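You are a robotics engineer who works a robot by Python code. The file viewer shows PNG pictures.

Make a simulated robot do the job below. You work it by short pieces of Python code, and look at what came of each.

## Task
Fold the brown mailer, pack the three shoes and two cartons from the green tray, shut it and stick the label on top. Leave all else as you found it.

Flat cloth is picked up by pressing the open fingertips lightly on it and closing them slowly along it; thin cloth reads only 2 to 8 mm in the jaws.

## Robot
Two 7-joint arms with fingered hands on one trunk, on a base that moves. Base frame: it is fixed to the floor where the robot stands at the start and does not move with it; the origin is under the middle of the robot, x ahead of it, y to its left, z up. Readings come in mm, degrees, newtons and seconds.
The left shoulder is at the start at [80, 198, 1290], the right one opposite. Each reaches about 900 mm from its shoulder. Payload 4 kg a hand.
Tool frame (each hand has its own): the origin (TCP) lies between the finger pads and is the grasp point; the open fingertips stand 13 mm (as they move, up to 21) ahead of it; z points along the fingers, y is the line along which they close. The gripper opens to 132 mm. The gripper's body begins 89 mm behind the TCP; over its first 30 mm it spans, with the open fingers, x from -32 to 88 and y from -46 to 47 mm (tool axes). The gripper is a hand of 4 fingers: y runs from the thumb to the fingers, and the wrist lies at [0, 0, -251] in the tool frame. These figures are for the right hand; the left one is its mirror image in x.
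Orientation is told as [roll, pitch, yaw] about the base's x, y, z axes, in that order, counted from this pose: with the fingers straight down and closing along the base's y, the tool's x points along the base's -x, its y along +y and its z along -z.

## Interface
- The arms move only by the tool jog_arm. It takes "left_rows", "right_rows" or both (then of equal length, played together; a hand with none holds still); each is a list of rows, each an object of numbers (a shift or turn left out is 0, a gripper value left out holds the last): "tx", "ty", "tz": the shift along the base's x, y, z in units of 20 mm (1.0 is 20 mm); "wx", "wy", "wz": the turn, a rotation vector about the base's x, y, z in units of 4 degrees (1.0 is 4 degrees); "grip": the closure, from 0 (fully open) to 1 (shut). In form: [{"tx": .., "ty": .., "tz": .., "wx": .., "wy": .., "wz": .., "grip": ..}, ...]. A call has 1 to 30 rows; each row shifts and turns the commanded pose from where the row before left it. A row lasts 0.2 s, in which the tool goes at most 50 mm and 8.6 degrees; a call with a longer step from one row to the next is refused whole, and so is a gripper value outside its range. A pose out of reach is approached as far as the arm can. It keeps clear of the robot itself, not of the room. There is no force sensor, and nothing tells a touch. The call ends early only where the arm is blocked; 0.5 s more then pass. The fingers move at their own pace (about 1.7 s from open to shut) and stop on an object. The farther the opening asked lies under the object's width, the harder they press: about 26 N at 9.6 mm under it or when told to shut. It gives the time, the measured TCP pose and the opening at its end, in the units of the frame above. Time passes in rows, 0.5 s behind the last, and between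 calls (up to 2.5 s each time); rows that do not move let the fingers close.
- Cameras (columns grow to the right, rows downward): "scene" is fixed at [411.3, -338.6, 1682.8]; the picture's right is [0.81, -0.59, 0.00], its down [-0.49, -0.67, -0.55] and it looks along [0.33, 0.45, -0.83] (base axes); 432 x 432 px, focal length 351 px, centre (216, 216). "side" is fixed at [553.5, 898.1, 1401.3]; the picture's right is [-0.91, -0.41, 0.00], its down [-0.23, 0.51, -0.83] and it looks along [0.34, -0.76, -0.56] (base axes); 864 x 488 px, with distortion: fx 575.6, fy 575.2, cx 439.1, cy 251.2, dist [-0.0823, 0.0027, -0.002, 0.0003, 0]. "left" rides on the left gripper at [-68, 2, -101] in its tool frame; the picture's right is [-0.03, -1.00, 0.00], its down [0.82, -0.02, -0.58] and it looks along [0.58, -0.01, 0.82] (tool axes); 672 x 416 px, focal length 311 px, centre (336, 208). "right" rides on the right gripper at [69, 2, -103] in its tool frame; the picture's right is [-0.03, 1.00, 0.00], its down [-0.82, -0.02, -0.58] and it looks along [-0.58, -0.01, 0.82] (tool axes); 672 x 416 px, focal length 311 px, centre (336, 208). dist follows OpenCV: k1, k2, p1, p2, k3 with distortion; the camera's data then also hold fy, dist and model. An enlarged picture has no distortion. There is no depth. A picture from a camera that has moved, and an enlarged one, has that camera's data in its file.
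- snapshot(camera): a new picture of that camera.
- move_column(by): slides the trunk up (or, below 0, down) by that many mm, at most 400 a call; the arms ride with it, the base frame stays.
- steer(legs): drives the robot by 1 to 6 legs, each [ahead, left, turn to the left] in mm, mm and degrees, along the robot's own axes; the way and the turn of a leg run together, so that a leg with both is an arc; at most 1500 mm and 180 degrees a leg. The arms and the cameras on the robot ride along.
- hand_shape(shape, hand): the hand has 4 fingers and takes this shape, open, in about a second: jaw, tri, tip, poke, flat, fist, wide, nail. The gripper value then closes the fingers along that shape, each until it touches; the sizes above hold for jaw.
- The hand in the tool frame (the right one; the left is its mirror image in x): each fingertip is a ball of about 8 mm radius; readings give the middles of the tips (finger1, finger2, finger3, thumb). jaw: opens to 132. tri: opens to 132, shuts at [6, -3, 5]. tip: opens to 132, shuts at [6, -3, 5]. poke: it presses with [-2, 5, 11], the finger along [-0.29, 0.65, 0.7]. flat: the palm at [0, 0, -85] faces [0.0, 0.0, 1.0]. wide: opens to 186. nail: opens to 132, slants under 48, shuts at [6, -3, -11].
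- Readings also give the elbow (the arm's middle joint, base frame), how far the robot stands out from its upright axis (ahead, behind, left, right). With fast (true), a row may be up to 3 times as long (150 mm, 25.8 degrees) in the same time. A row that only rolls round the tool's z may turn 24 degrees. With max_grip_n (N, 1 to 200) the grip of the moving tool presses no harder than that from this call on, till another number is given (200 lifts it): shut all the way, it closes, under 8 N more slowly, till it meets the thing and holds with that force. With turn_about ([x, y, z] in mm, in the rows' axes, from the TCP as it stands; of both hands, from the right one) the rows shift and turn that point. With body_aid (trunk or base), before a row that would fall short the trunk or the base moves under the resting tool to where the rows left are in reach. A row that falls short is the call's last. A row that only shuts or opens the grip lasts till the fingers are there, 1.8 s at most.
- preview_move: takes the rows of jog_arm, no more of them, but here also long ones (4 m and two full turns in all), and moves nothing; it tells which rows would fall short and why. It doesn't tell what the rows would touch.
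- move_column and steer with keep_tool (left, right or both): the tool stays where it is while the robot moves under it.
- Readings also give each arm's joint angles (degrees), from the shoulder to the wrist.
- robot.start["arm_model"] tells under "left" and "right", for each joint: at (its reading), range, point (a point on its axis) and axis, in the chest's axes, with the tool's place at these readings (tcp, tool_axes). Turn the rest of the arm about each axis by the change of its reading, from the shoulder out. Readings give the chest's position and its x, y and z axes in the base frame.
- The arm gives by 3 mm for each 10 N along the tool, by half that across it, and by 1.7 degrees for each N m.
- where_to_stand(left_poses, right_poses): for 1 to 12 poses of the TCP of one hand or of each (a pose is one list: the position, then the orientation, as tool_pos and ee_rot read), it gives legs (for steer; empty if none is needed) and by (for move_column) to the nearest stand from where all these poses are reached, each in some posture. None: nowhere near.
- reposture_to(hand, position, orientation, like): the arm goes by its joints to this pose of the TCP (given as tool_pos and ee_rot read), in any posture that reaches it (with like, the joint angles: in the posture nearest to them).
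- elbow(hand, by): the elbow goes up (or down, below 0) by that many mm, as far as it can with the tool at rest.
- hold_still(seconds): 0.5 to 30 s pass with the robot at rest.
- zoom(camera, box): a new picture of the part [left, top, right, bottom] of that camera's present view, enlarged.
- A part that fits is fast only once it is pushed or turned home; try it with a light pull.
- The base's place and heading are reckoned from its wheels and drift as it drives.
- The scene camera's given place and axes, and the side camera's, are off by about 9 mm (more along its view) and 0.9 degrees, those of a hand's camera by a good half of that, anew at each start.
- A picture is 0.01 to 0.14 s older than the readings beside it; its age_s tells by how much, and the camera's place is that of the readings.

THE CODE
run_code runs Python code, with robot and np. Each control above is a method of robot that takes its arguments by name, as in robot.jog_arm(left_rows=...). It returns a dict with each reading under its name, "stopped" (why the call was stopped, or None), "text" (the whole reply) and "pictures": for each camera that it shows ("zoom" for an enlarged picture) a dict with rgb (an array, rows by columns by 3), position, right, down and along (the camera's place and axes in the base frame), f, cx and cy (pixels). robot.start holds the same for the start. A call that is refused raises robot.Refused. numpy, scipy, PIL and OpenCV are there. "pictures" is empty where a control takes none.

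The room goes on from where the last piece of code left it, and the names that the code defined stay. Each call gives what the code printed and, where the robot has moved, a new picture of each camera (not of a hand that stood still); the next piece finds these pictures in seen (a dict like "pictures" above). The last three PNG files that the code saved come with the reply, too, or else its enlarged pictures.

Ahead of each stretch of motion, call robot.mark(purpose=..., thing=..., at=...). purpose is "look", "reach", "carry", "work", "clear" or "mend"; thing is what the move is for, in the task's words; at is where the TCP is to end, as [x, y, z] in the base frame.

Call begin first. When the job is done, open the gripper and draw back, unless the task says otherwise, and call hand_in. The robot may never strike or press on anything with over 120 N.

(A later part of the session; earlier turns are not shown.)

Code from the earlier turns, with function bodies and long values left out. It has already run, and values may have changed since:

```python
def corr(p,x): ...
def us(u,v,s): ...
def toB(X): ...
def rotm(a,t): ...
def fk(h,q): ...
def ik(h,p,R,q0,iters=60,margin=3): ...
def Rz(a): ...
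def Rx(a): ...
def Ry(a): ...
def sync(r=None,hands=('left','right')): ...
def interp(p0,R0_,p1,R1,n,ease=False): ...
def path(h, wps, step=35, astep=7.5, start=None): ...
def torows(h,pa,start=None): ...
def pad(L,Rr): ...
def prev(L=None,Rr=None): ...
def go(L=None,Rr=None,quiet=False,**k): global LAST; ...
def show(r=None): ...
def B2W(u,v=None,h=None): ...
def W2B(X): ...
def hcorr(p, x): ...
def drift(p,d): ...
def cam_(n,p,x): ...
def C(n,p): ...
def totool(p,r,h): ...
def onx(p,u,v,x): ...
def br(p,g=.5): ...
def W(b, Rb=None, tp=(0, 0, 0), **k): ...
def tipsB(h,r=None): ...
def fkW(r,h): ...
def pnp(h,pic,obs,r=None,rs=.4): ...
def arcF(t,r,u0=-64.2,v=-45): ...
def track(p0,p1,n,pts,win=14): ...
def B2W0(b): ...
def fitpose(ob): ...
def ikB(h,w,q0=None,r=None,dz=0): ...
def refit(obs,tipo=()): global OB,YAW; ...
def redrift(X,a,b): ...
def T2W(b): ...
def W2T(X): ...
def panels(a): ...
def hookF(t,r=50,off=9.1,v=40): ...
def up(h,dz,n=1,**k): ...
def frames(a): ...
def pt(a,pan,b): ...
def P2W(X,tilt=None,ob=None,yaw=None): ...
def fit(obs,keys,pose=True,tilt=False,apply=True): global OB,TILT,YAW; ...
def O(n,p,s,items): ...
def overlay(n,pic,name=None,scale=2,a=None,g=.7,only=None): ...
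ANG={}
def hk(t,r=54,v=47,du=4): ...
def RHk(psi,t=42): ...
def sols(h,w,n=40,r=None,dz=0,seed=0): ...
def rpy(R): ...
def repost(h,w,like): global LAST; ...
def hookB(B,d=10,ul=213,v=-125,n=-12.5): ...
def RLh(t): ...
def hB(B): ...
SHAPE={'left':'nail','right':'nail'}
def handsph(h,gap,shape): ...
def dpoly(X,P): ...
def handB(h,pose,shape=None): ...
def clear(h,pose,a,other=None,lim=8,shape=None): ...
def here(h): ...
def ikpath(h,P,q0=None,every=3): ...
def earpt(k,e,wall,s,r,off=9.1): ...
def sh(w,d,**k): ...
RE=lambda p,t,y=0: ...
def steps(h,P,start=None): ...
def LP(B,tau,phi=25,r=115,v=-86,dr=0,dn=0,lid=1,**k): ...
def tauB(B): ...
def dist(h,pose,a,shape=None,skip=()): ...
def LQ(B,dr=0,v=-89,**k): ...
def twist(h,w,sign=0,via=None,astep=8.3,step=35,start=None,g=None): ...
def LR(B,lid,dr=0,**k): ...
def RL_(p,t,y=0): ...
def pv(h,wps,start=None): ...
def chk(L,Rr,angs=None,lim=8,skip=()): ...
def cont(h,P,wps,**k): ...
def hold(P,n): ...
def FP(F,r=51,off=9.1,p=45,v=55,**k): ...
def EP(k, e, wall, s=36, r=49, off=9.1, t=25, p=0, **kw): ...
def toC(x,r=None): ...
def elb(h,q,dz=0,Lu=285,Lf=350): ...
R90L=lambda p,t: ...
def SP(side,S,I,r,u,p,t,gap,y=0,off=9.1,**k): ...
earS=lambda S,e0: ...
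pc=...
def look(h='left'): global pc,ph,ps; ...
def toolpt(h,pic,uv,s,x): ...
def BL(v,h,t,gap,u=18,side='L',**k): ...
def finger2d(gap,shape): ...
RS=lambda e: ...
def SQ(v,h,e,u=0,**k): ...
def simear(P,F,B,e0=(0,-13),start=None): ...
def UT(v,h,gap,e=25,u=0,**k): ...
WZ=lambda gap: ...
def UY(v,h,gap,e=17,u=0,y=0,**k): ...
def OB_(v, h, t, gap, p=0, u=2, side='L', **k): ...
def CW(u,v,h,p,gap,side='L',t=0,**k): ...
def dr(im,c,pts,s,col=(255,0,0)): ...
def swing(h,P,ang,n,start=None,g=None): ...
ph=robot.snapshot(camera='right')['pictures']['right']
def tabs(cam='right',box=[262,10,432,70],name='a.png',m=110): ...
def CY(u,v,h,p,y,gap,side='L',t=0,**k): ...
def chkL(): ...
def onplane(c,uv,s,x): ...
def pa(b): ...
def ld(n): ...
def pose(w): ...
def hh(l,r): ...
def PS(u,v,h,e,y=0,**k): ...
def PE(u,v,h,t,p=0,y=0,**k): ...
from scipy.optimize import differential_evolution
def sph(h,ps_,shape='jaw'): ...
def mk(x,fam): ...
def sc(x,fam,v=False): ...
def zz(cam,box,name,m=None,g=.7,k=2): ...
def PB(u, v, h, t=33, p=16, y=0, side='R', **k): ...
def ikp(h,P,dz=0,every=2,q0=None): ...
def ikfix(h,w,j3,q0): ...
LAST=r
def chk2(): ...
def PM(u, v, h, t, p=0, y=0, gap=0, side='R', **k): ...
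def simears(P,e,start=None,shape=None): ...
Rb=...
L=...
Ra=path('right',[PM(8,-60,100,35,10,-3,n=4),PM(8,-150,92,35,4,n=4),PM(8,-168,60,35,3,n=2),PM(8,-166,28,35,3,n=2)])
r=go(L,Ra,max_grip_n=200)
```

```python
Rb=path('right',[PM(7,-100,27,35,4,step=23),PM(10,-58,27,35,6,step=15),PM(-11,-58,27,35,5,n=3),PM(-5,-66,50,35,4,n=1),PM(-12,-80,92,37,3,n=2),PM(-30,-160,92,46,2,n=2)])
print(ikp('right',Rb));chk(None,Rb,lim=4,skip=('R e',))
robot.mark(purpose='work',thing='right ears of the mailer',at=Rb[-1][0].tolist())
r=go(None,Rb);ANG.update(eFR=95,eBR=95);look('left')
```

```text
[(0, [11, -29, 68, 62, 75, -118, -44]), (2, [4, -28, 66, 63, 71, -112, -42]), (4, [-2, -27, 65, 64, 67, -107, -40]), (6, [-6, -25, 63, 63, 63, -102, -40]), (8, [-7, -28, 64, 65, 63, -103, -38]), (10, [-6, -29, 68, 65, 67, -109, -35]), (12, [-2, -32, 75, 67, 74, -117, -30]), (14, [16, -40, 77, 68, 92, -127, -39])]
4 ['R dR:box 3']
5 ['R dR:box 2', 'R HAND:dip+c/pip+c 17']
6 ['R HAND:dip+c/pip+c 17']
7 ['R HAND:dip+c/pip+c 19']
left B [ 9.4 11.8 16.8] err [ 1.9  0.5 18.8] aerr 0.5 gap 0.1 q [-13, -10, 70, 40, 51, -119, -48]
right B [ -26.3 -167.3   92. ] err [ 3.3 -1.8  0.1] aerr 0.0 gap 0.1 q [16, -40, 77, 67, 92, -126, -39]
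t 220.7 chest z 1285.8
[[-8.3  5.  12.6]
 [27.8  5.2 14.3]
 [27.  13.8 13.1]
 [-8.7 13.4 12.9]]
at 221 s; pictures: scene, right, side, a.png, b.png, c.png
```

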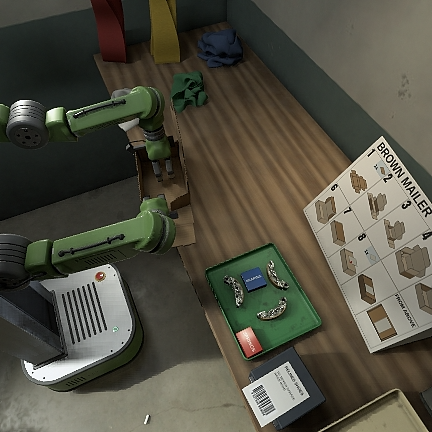

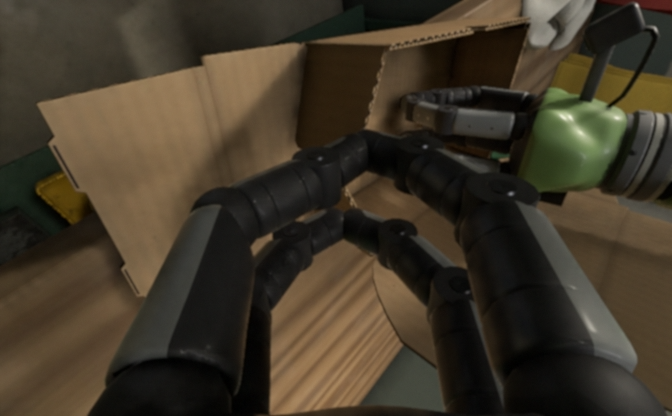

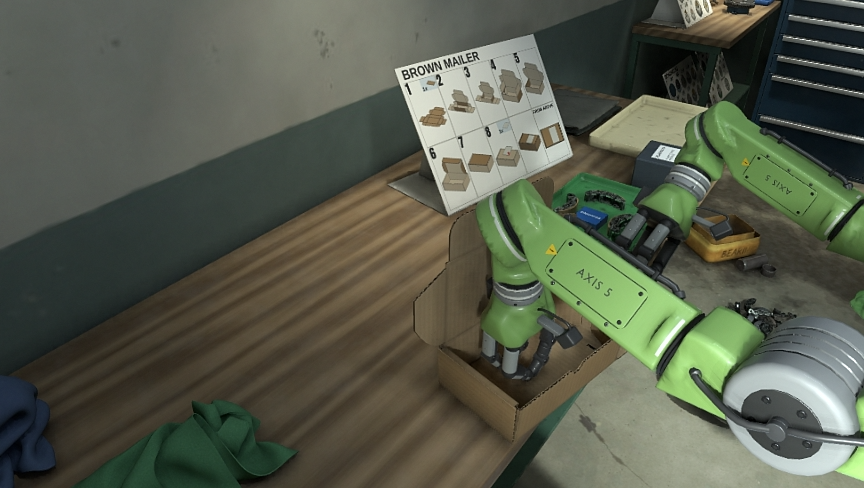

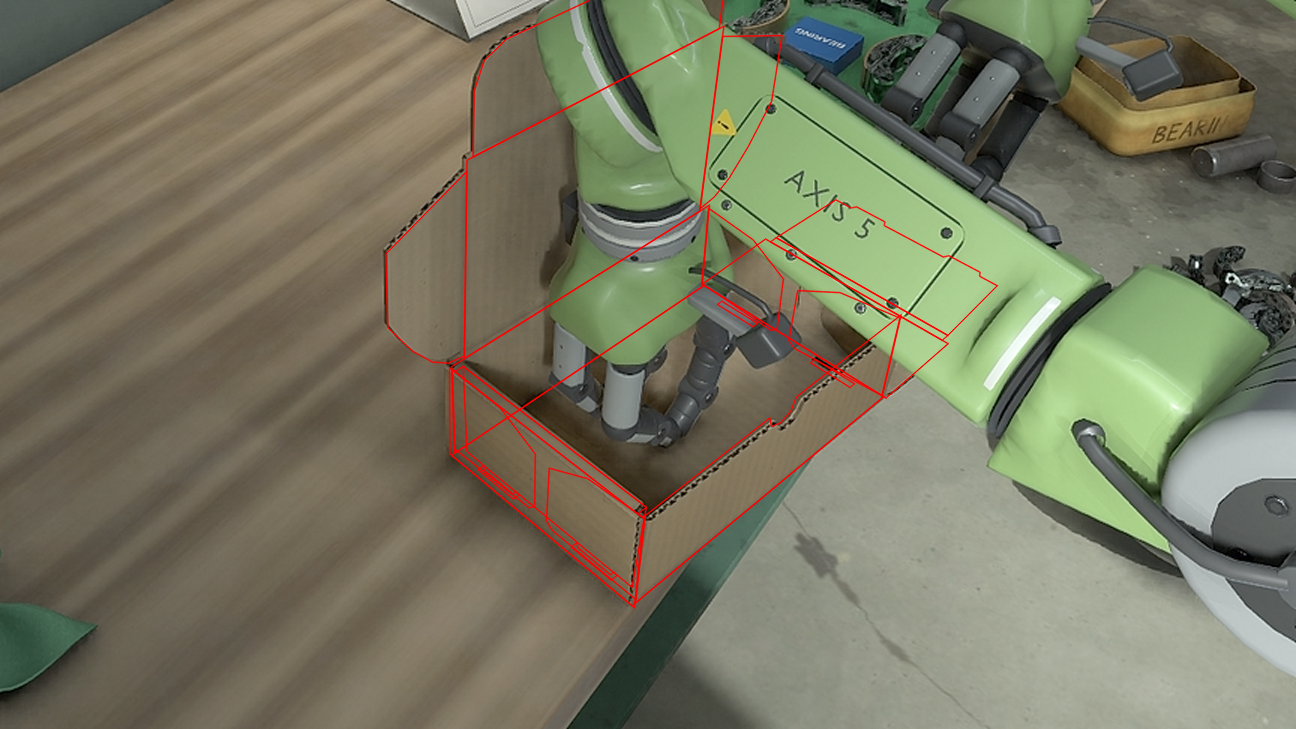

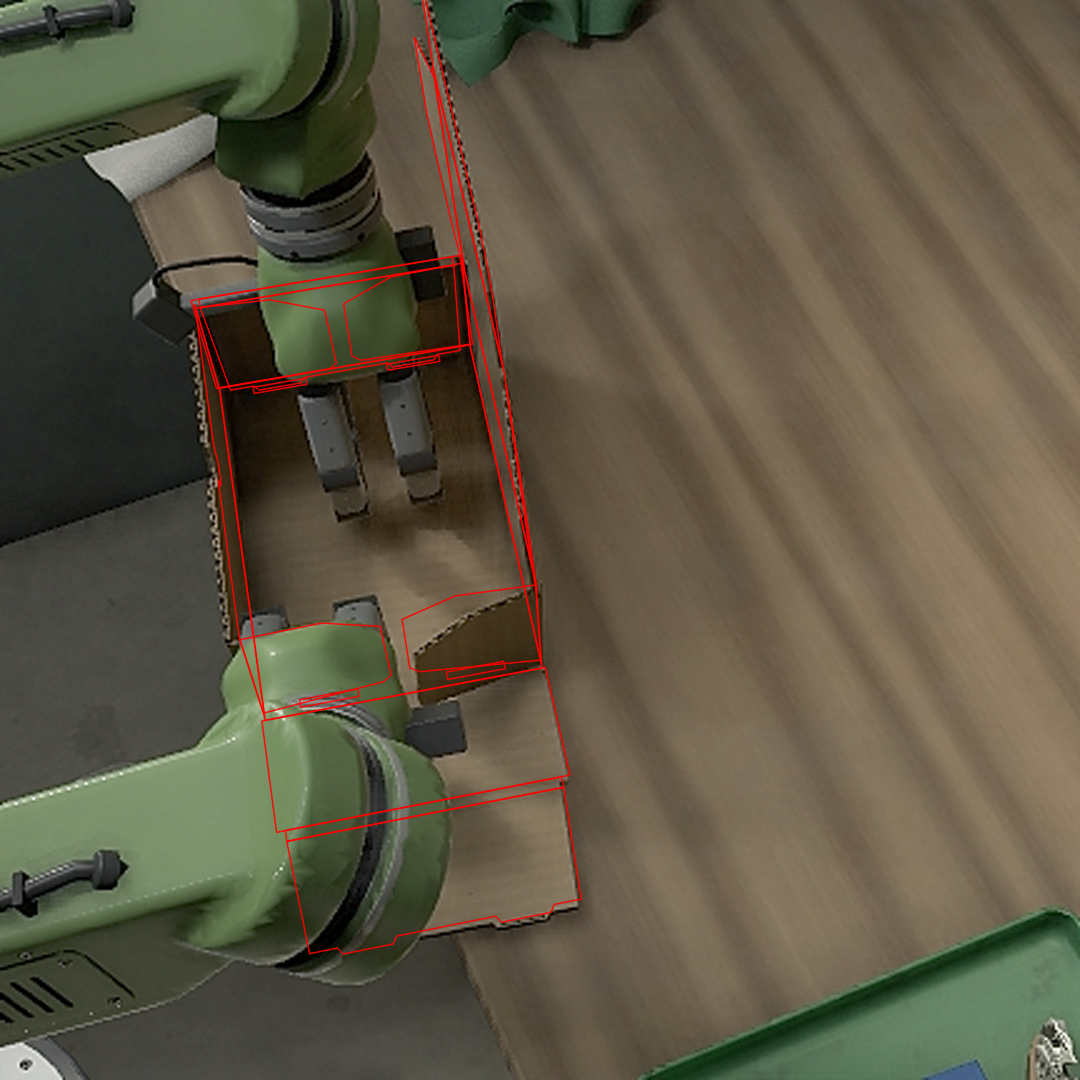

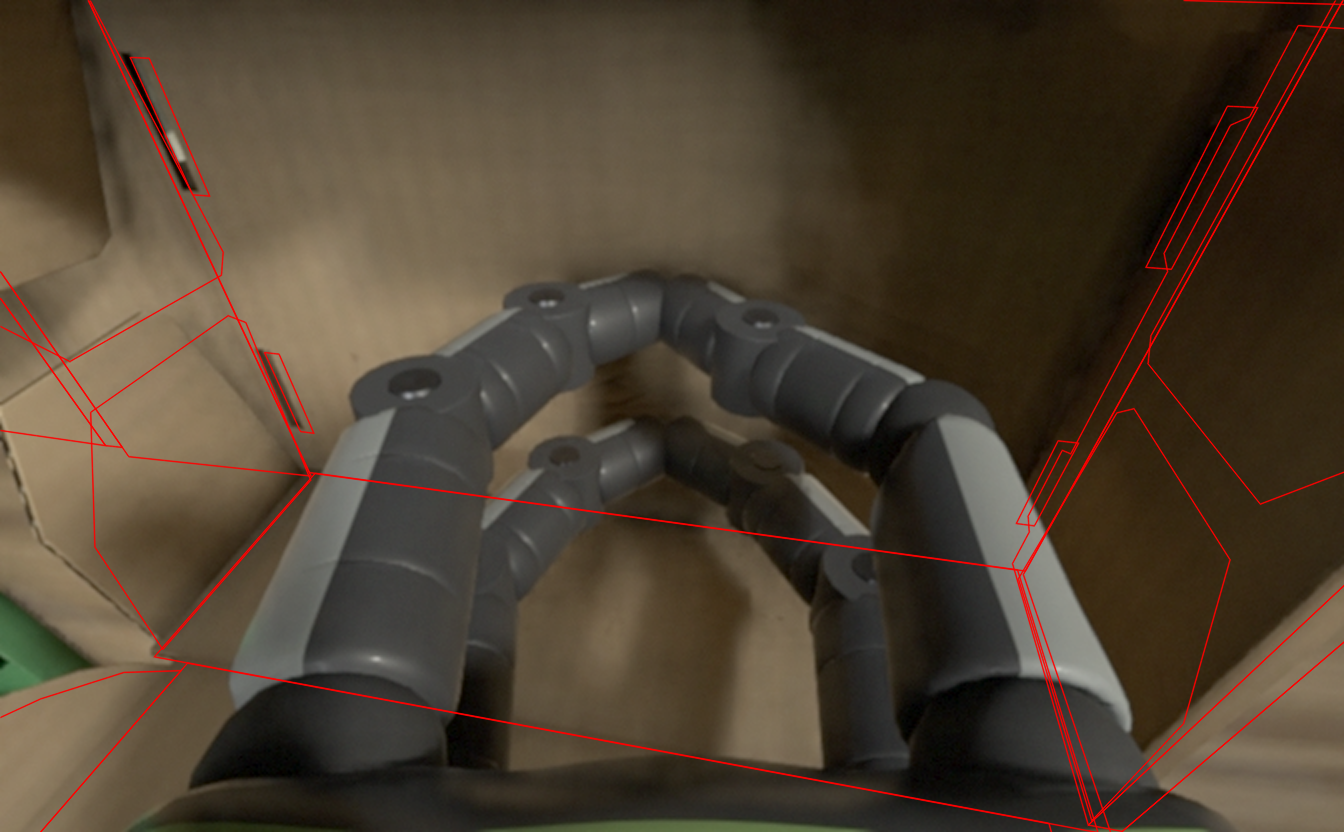

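```python
OB=B2W((0,-1.2,0))[:2];ANG.update(eFR=79,eBR=79,F=86,B=87,lid=3)
pr_=robot.snapshot(camera='right')['pictures']['right'];overlay('right',pr_,'a.png',2)
overlay('left',ph,'b.png',2);zz('left',[500,20,660,300],'c.png',k=2,m=50);
```

```text
at 221 s; pictures: a.png, b.png, c.png
```

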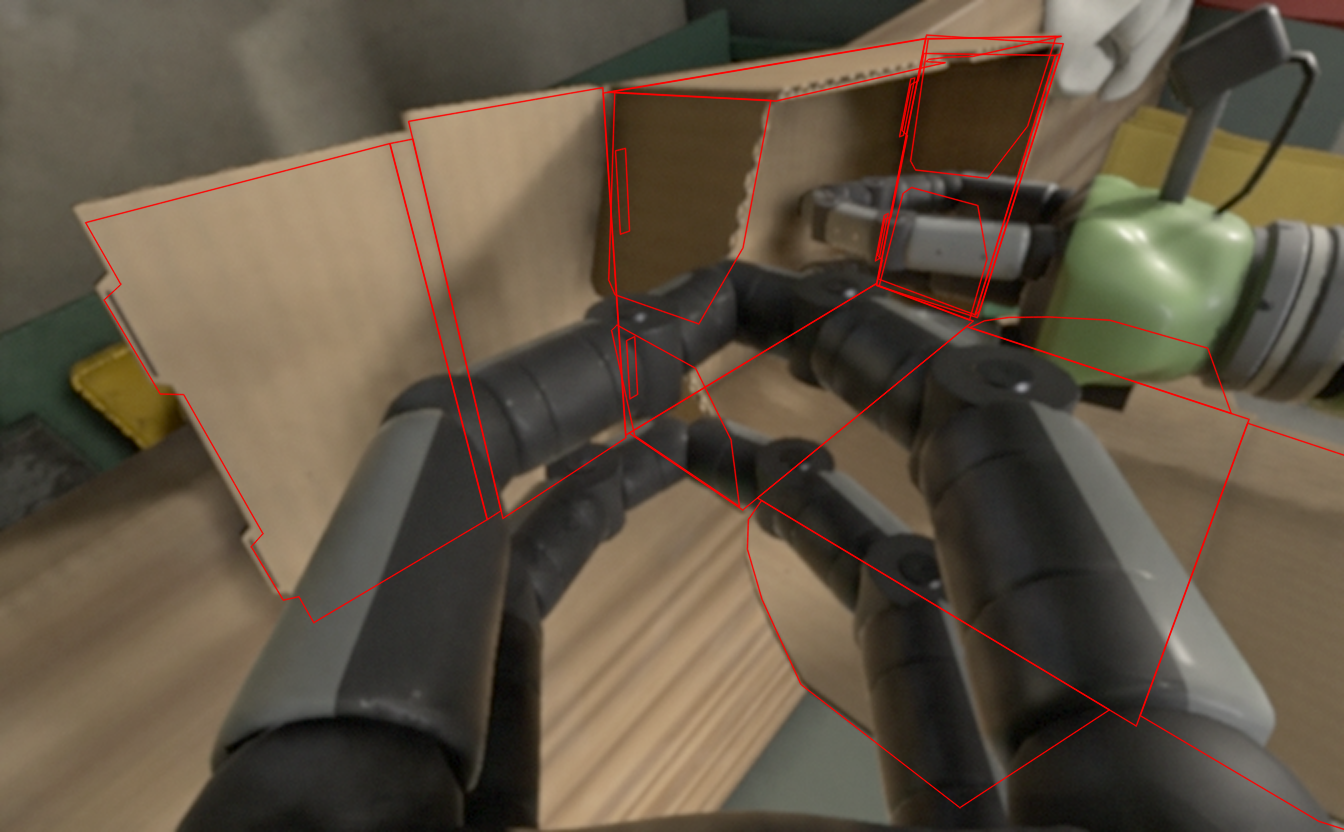

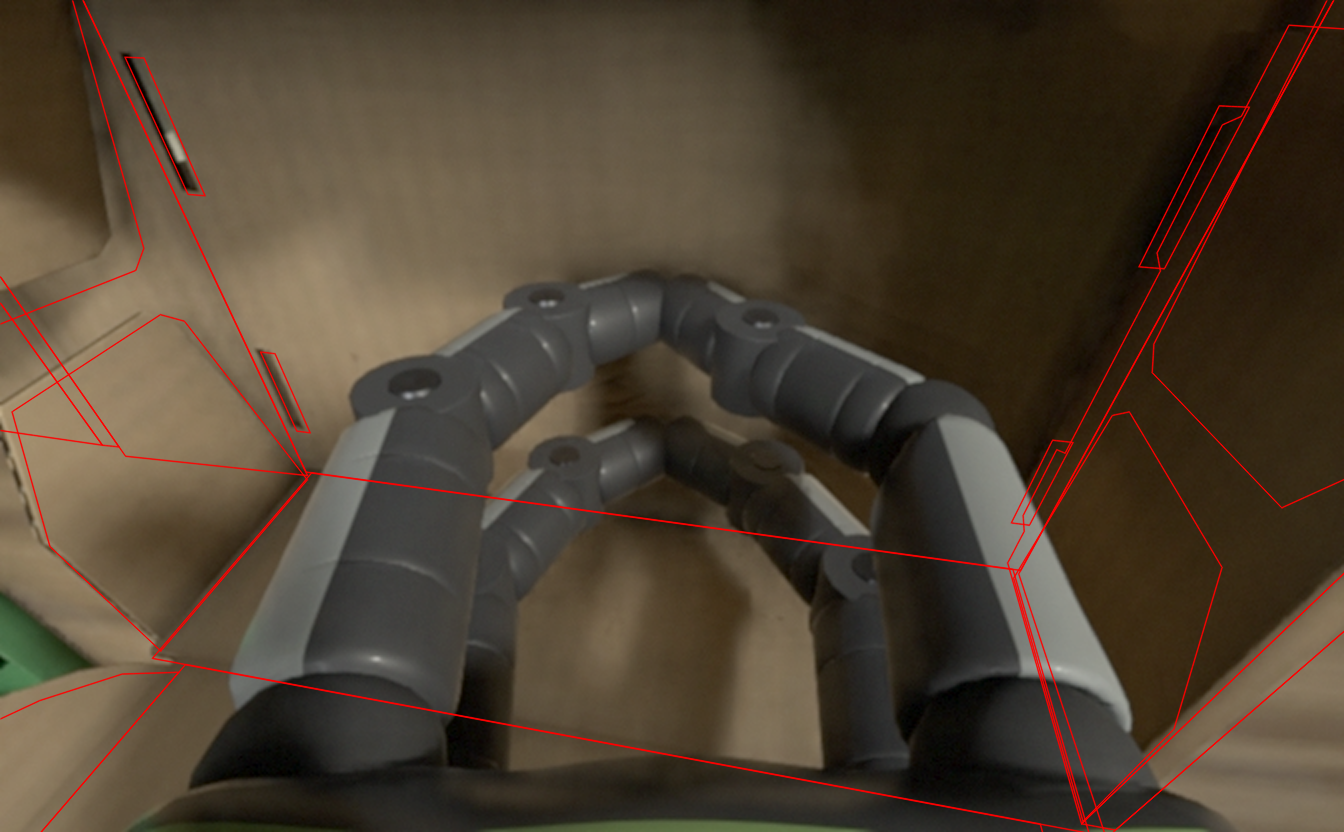

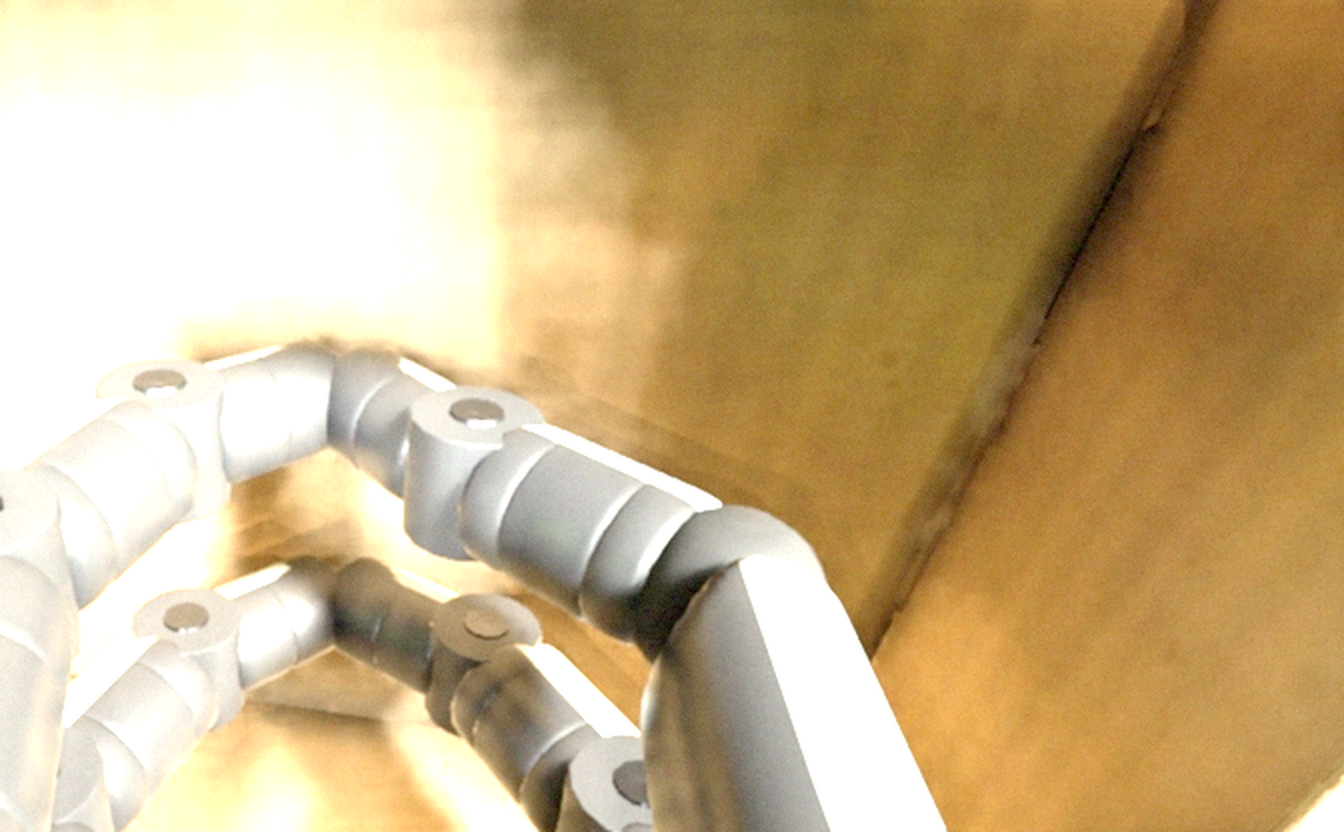

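```python
ANG.update(eFR=74,eBR=77)
a=dict(ANG,IL=180,B=87,F=87,lid=2,dL=3);PN=panels(a)
def mk(x,fam):
    p,uc,t,y=x[:4];l=pose(CY(uc,104.5,17+18*np.sin(np.radians(p)),p,y,4,t=t))
    return l,pose(PB(x[4],102,74,t=x[5],p=x[7],y=x[6]))
def sc(x,fam,v=False):
    l,r=mk(x,fam);X,r1,n1=sph('left',l);Y,r2,n2=sph('right',r)
    D=(np.linalg.norm(X[:,None]-Y[None],axis=2)-r1[:,None]-r2[None]).min()
    dl=min((dpoly(Y,PN[k])-r2).min() for k in('lid','T','dL','B'));df=min((dpoly(X,PN[k])-r1).min() for k in('F','dL'))
    if v:print(np.round(x),'hands',hh(l,r),'lid %.1f front %.1f'%(dl,df))
    return -min(D-6,dl+2,df)
for tm,tp in((22,20),(26,20),(26,16)):
    o=differential_evolution(sc,[(0,40),(-45,5),(0,tp),(-5,10),(5,30),(15,tm),(-20,20),(0,25)],args=('E',),maxiter=25,popsize=8,seed=2,polish=False);sc(o.x,'E',True)
```

```text
[ 26. -11.  15.   2.  19.  22.   5.  19.] hands (np.float64(13.5), 'palm', 'prox+c') lid 4.6 front 6.6
[ 26. -12.  17.  -5.  18.  18.   8.  18.] hands (np.float64(13.1), 'dip+o', 'ball-c') lid 5.1 front 8.1
[ 25. -14.  13.  -4.  17.  23.  10.  19.] hands (np.float64(12.9), 'palm', 'prox+c') lid 5.3 front 6.9
at 221 s; pictures: none, as the robot has not moved
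```

```python
def simflap(P,ratio=.7,start=None,S0=1,verbose=True):
    S=S0;I=S0*ratio;last=start or here('right')
    for i,q in enumerate(P):
        for j,(p,R) in enumerate(interp(last[0],last[1],q[0],q[1],6)):
            X,r,nm=handB('right',(p,R,last[2]+(q[2]-last[2])*(j+1)/6))
            for it in range(40):
                pn=panels(dict(ANG,SR=S,IR=I));d=dpoly(X,pn['IR'])-r-1.25;m=d.argmin()
                if d[m]>=0 or I>=180:break
                if S<90:S+=1;I+=ratio
                else:I+=1
        last=q;M=np.linalg.inv(frames(dict(ANG,SR=S,IR=I))['IR']);x=(M@np.r_[X[m],1])[:3]
        print(i,'S%d I%d'%(S,I),nm[m],'d=%.0f gap%.1f n=%.0f'%(-x[1]-177,d[m],x[2]-1.1),[c for c in clear('right',q,dict(ANG,SR=S,IR=I),here('left'),5) if c[:2]!='IR'])
Ra=path('right',[PM(-42,-250,62,60,step=40),PM(-45,-262,8,66),PM(-45,-254,-31,70),PM(-45,-225,-31,70)],step=32)
Rb=cont('right',Ra,[PM(-44,-219,-2,72,step=16),PM(-38,-205,36,70,step=22),PM(-27,-177,70,62,step=24)])
Rc=cont('right',Rb,[PM(-17,-141,94,52,step=24),PM(-12,-107,102,43,step=20),PM(-11,-82,97,35,gap=10,step=15),PM(-11,-67,77,27,gap=36,step=13)])
print(len(Ra),len(Rb),len(Rc),ikp('right',Rc,every=3));simflap(Rc,.7);
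```

```text
8 14 22 [(0, [16, -40, 77, 67, 92, -126, -39]), (3, [37, -33, 75, 48, 115, -145, -46]), (6, [41, -19, 56, 38, 114, -141, -62]), (9, [36, -19, 52, 40, 114, -134, -65]), (12, [33, -27, 63, 46, 116, -135, -56]), (15, [21, -35, 72, 59, 102, -126, -45]), (18, [6, -34, 78, 63, 85, -122, -32]), (21, [-4, -30, 77, 61, 72, -121, -25]), (22, [-7, -29, 76, 60, 67, -121, -24])]
0 S1 I0 ball-c d=22 gap58.2 n=69 []
1 S1 I0 dist-c d=63 gap46.4 n=57 []
2 S1 I0 ball-o d=81 gap38.6 n=46 []
3 S1 I0 ball-o d=85 gap17.8 n=19 []
4 S1 I0 ball+o d=84 gap10.2 n=6 []
5 S1 I0 ball+o d=80 gap10.0 n=-13 []
6 S1 I0 dip+o d=89 gap17.2 n=-16 []
7 S4 I2 mid+o d=73 gap0.1 n=-8 []
8 S9 I6 mid+o d=72 gap1.2 n=-11 []
9 S13 I9 mid+o d=72 gap1.1 n=-10 []
10 S20 I13 mid+o d=71 gap2.5 n=-13 []
11 S26 I18 mid+c d=62 gap2.8 n=-15 []
12 S34 I23 dip+c d=48 gap2.3 n=-14 []
13 S43 I30 ball+o d=27 gap0.8 n=-11 []
14 S54 I37 ball+c d=26 gap1.4 n=-12 []
15 S63 I44 ball+c d=30 gap1.6 n=-12 []
16 S71 I49 ball+c d=31 gap1.8 n=-12 []
17 S77 I53 ball+o d=36 gap1.0 n=-11 []
18 S83 I58 ball-o d=13 gap1.4 n=-12 []
19 S90 I64 ball-c d=6 gap0.1 n=-10 ['sR:ball-c 3']
20 S90 I180 ball-c d=-2 gap-2.9 n=7 ['eFR:ball-c 1', 'SR:ball-c -7', 'sR:ball-c -7']
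21 S90 I180 ball-c d=12 gap2.0 n=12 ['eFR:ball-c -6', 'eBR:ball-o -3', 'SR:ball-c -3', 'sR:ball-c 4']
at 221 s; pictures: none, as the robot has not moved
```

```python
robot.mark(purpose='reach',thing='right side flap of the mailer',at=Ra[-1][0].tolist())
r=go(None,Ra[:-1],quiet=True)
if not r['stopped']:
    robot.mark(purpose='work',thing='right side flap of the mailer',at=Rb[-1][0].tolist())
    r=go(None,Rb[len(Ra)-1:])
ANG.update(SR=43,IR=20);look('right')
```

```text
left B [ 9.7 12.9 16.8] err [ 2.1  0.3 18.8] aerr 0.6 gap 0.1 q [-13, -11, 71, 39, 50, -119, -48]
right B [ -22.8 -185.8   69.8] err [ 3.  -3.5  1.8] aerr 0.4 gap 0.1 q [26, -32, 69, 56, 108, -129, -48]
t 224.4 chest z 1285.7
[[ -40.9 -177.8   73.6]
 [  -4.7 -181.9   70. ]
 [  -4.8 -185.    60.8]
 [ -41.  -183.    71.9]]
at 224 s; pictures: scene, right, side, a.png, b.png, c.png
```

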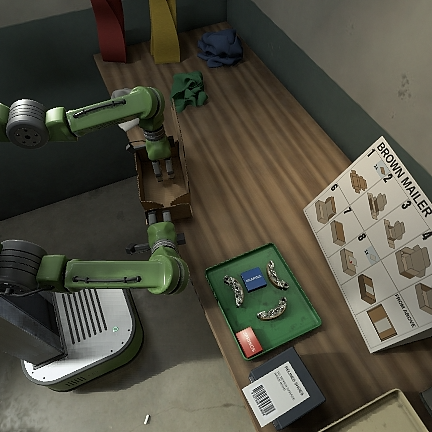

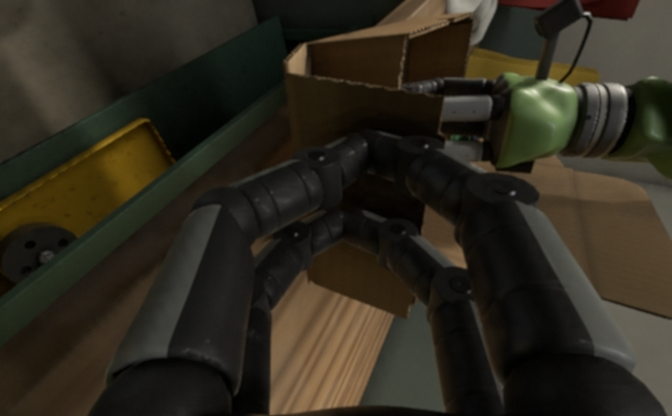

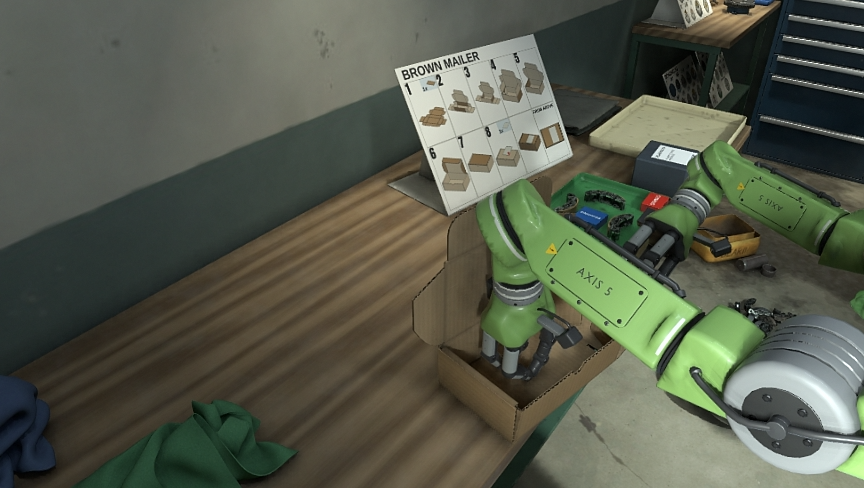

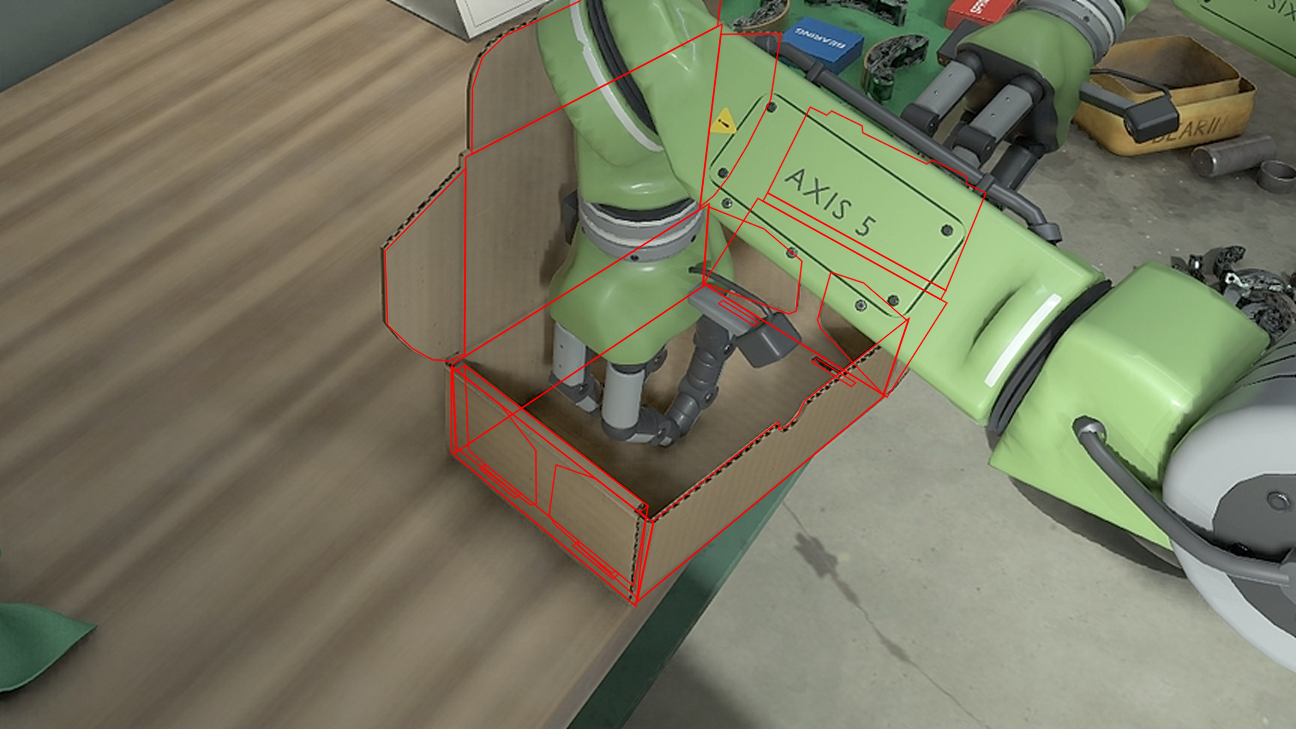

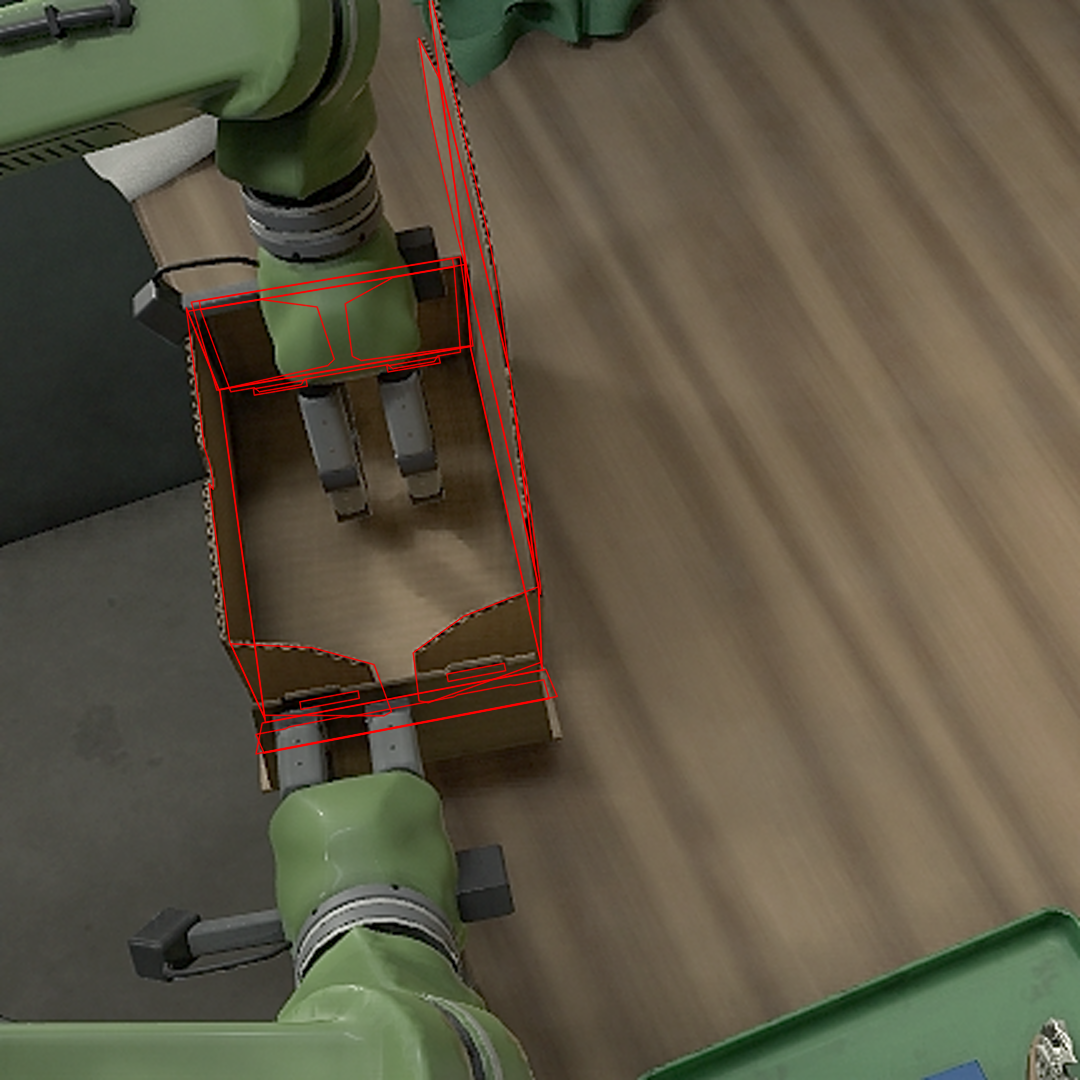

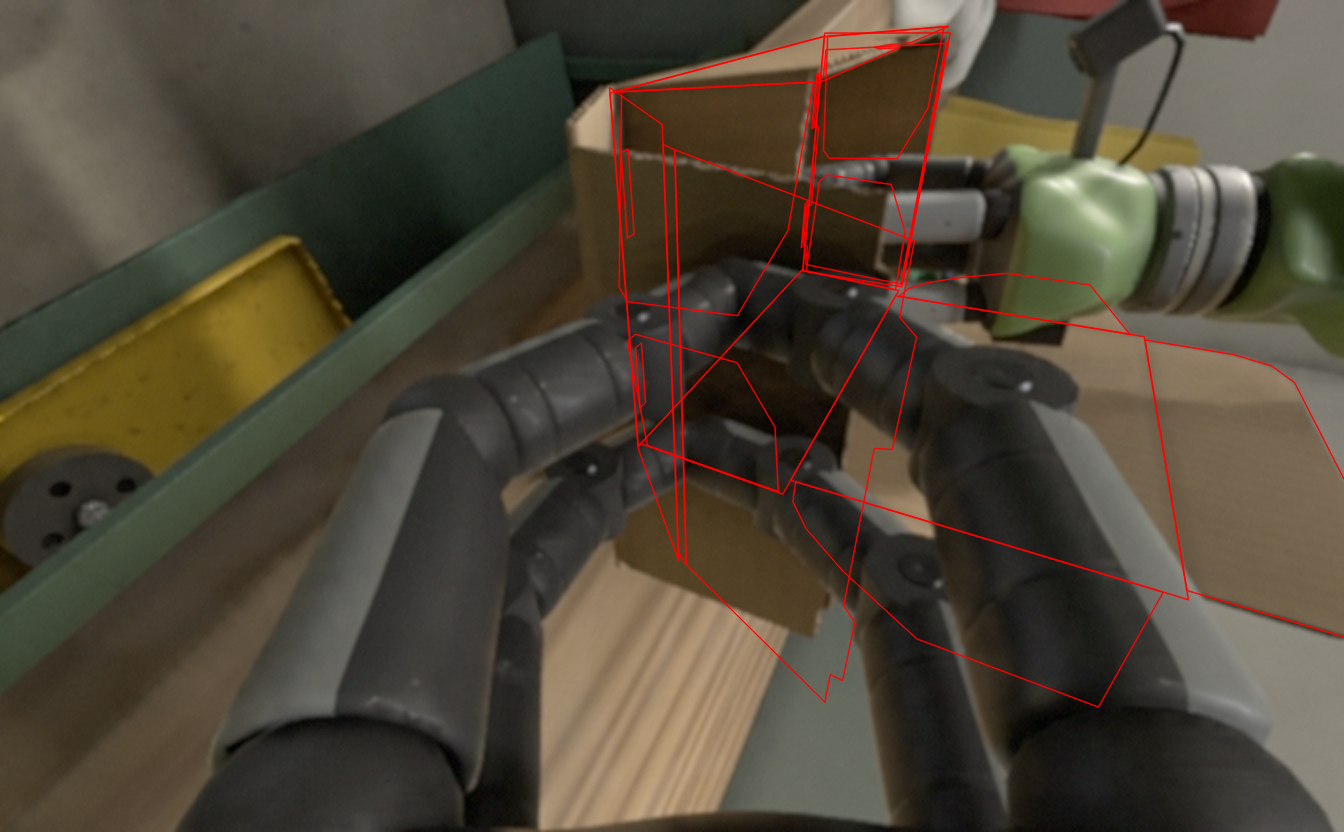

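```python
ob=O('scene',pc,2.5,[('SR',(67.5,-171),(560,738)),('SR',(-67.5,-171),(264,791)),('IR',(60.2,-237.7),(535,657))])+O('right',ph,2,[('SR',(-67.5,-171),(567,125)),('IR',(-60.2,-237.7),(884,192)),('IR',(60.2,-237.7),(815,636))])
ANG.update(SR=20,IR=65);fit(ob,['SR','IR'],pose=False)
pl=robot.snapshot(camera='left')['pictures']['left'];overlay('left',pl,'a.png',2);zz('left',[0,60,180,240],'b.png',k=2);zz('side',[520,290,640,370],'c.png',k=1.5);
```

```text
T [46.8 25.1] yaw-T -11.6 tilt [-0. -0.  0.] {'SR': 25.7, 'IR': 65.2}
res [2.3 0.5 0.9 1.7 1.6 1.2]
at 224 s; pictures: a.png, b.png, c.png
```

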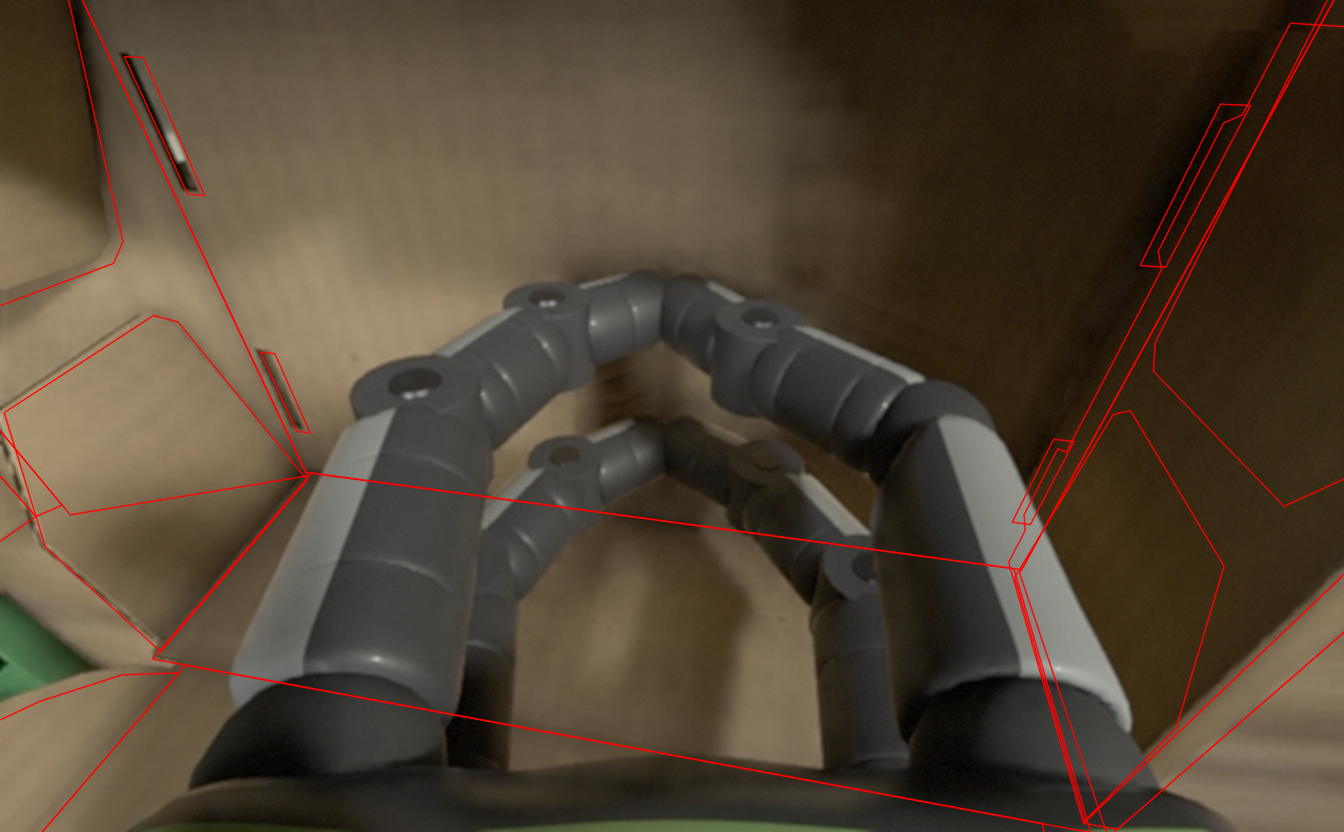

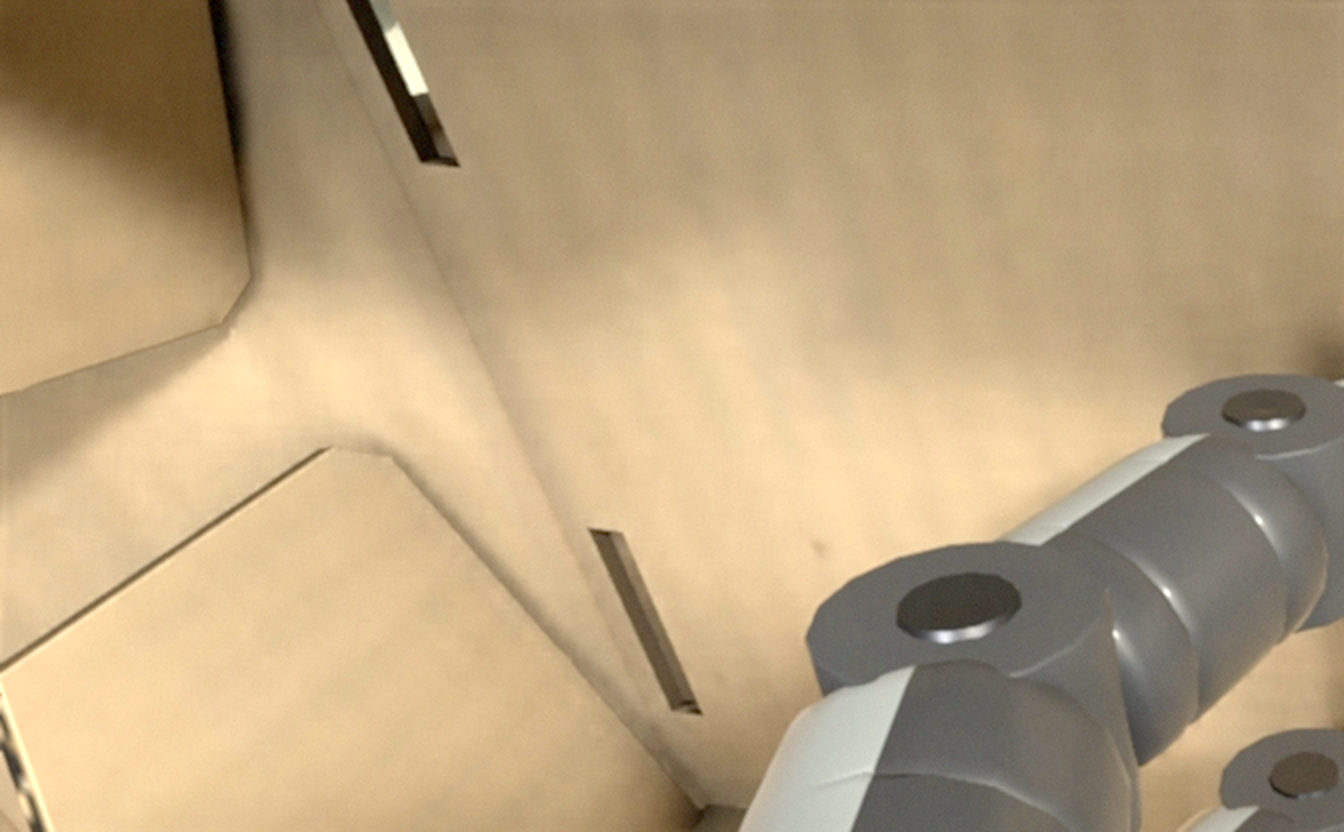

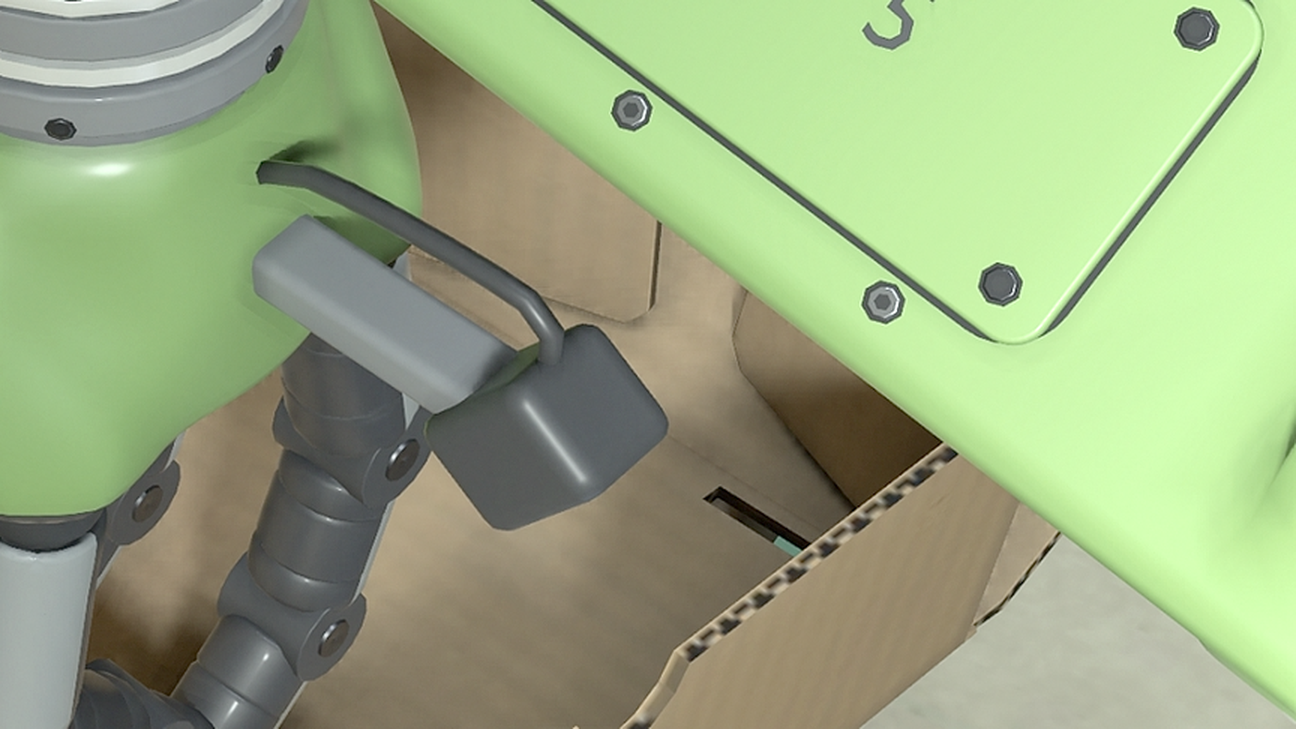

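```python
Ra=path('right',[PM(-36,-198,62,66,n=1),PM(-45,-208,38,72,n=1),PM(-47,-200,16,76,n=1),PM(-47,-184,13,76,n=1)])
Rb=cont('right',Ra,[PM(-45,-178,26,75,n=1),PM(-42,-170,39,74,n=1),PM(-37,-158,53,72,n=2)])
steps('right',Rb);print(ikp('right',Rb));chk(None,Rb,lim=5,skip=('IR','sR','SR'))
robot.mark(purpose='mend',thing='right side flap of the mailer',at=Rb[-1][0].tolist())
r=go(None,Rb);ANG.update(SR=48,IR=45);look('right')
```

```text
right 8 rows, max step 28 mm (row 1), 6.0 deg (row 1)
[(0, [26, -33, 69, 56, 108, -129, -48]), (2, [34, -28, 62, 46, 119, -137, -55]), (4, [31, -24, 55, 44, 118, -131, -63]), (6, [28, -28, 60, 49, 117, -128, -58]), (8, [26, -30, 62, 52, 114, -126, -56])]
left B [10.  12.4 17. ] err [ 2.2 -0.3 19. ] aerr 0.5 gap 0.1 q [-13, -10, 71, 39, 50, -119, -49]
right B [ -33.8 -165.8   52.4] err [ 2.3 -2.7  2.6] aerr 0.4 gap 0.1 q [26, -30, 62, 52, 115, -126, -56]
t 226.5 chest z 1285.9
[[ -51.9 -158.7   57.6]
 [ -15.9 -162.8   52.8]
 [ -16.1 -162.3   42.8]
 [ -52.4 -162.5   53.2]]
at 226 s; pictures: scene, right, side, a.png, b.png, c.png
```

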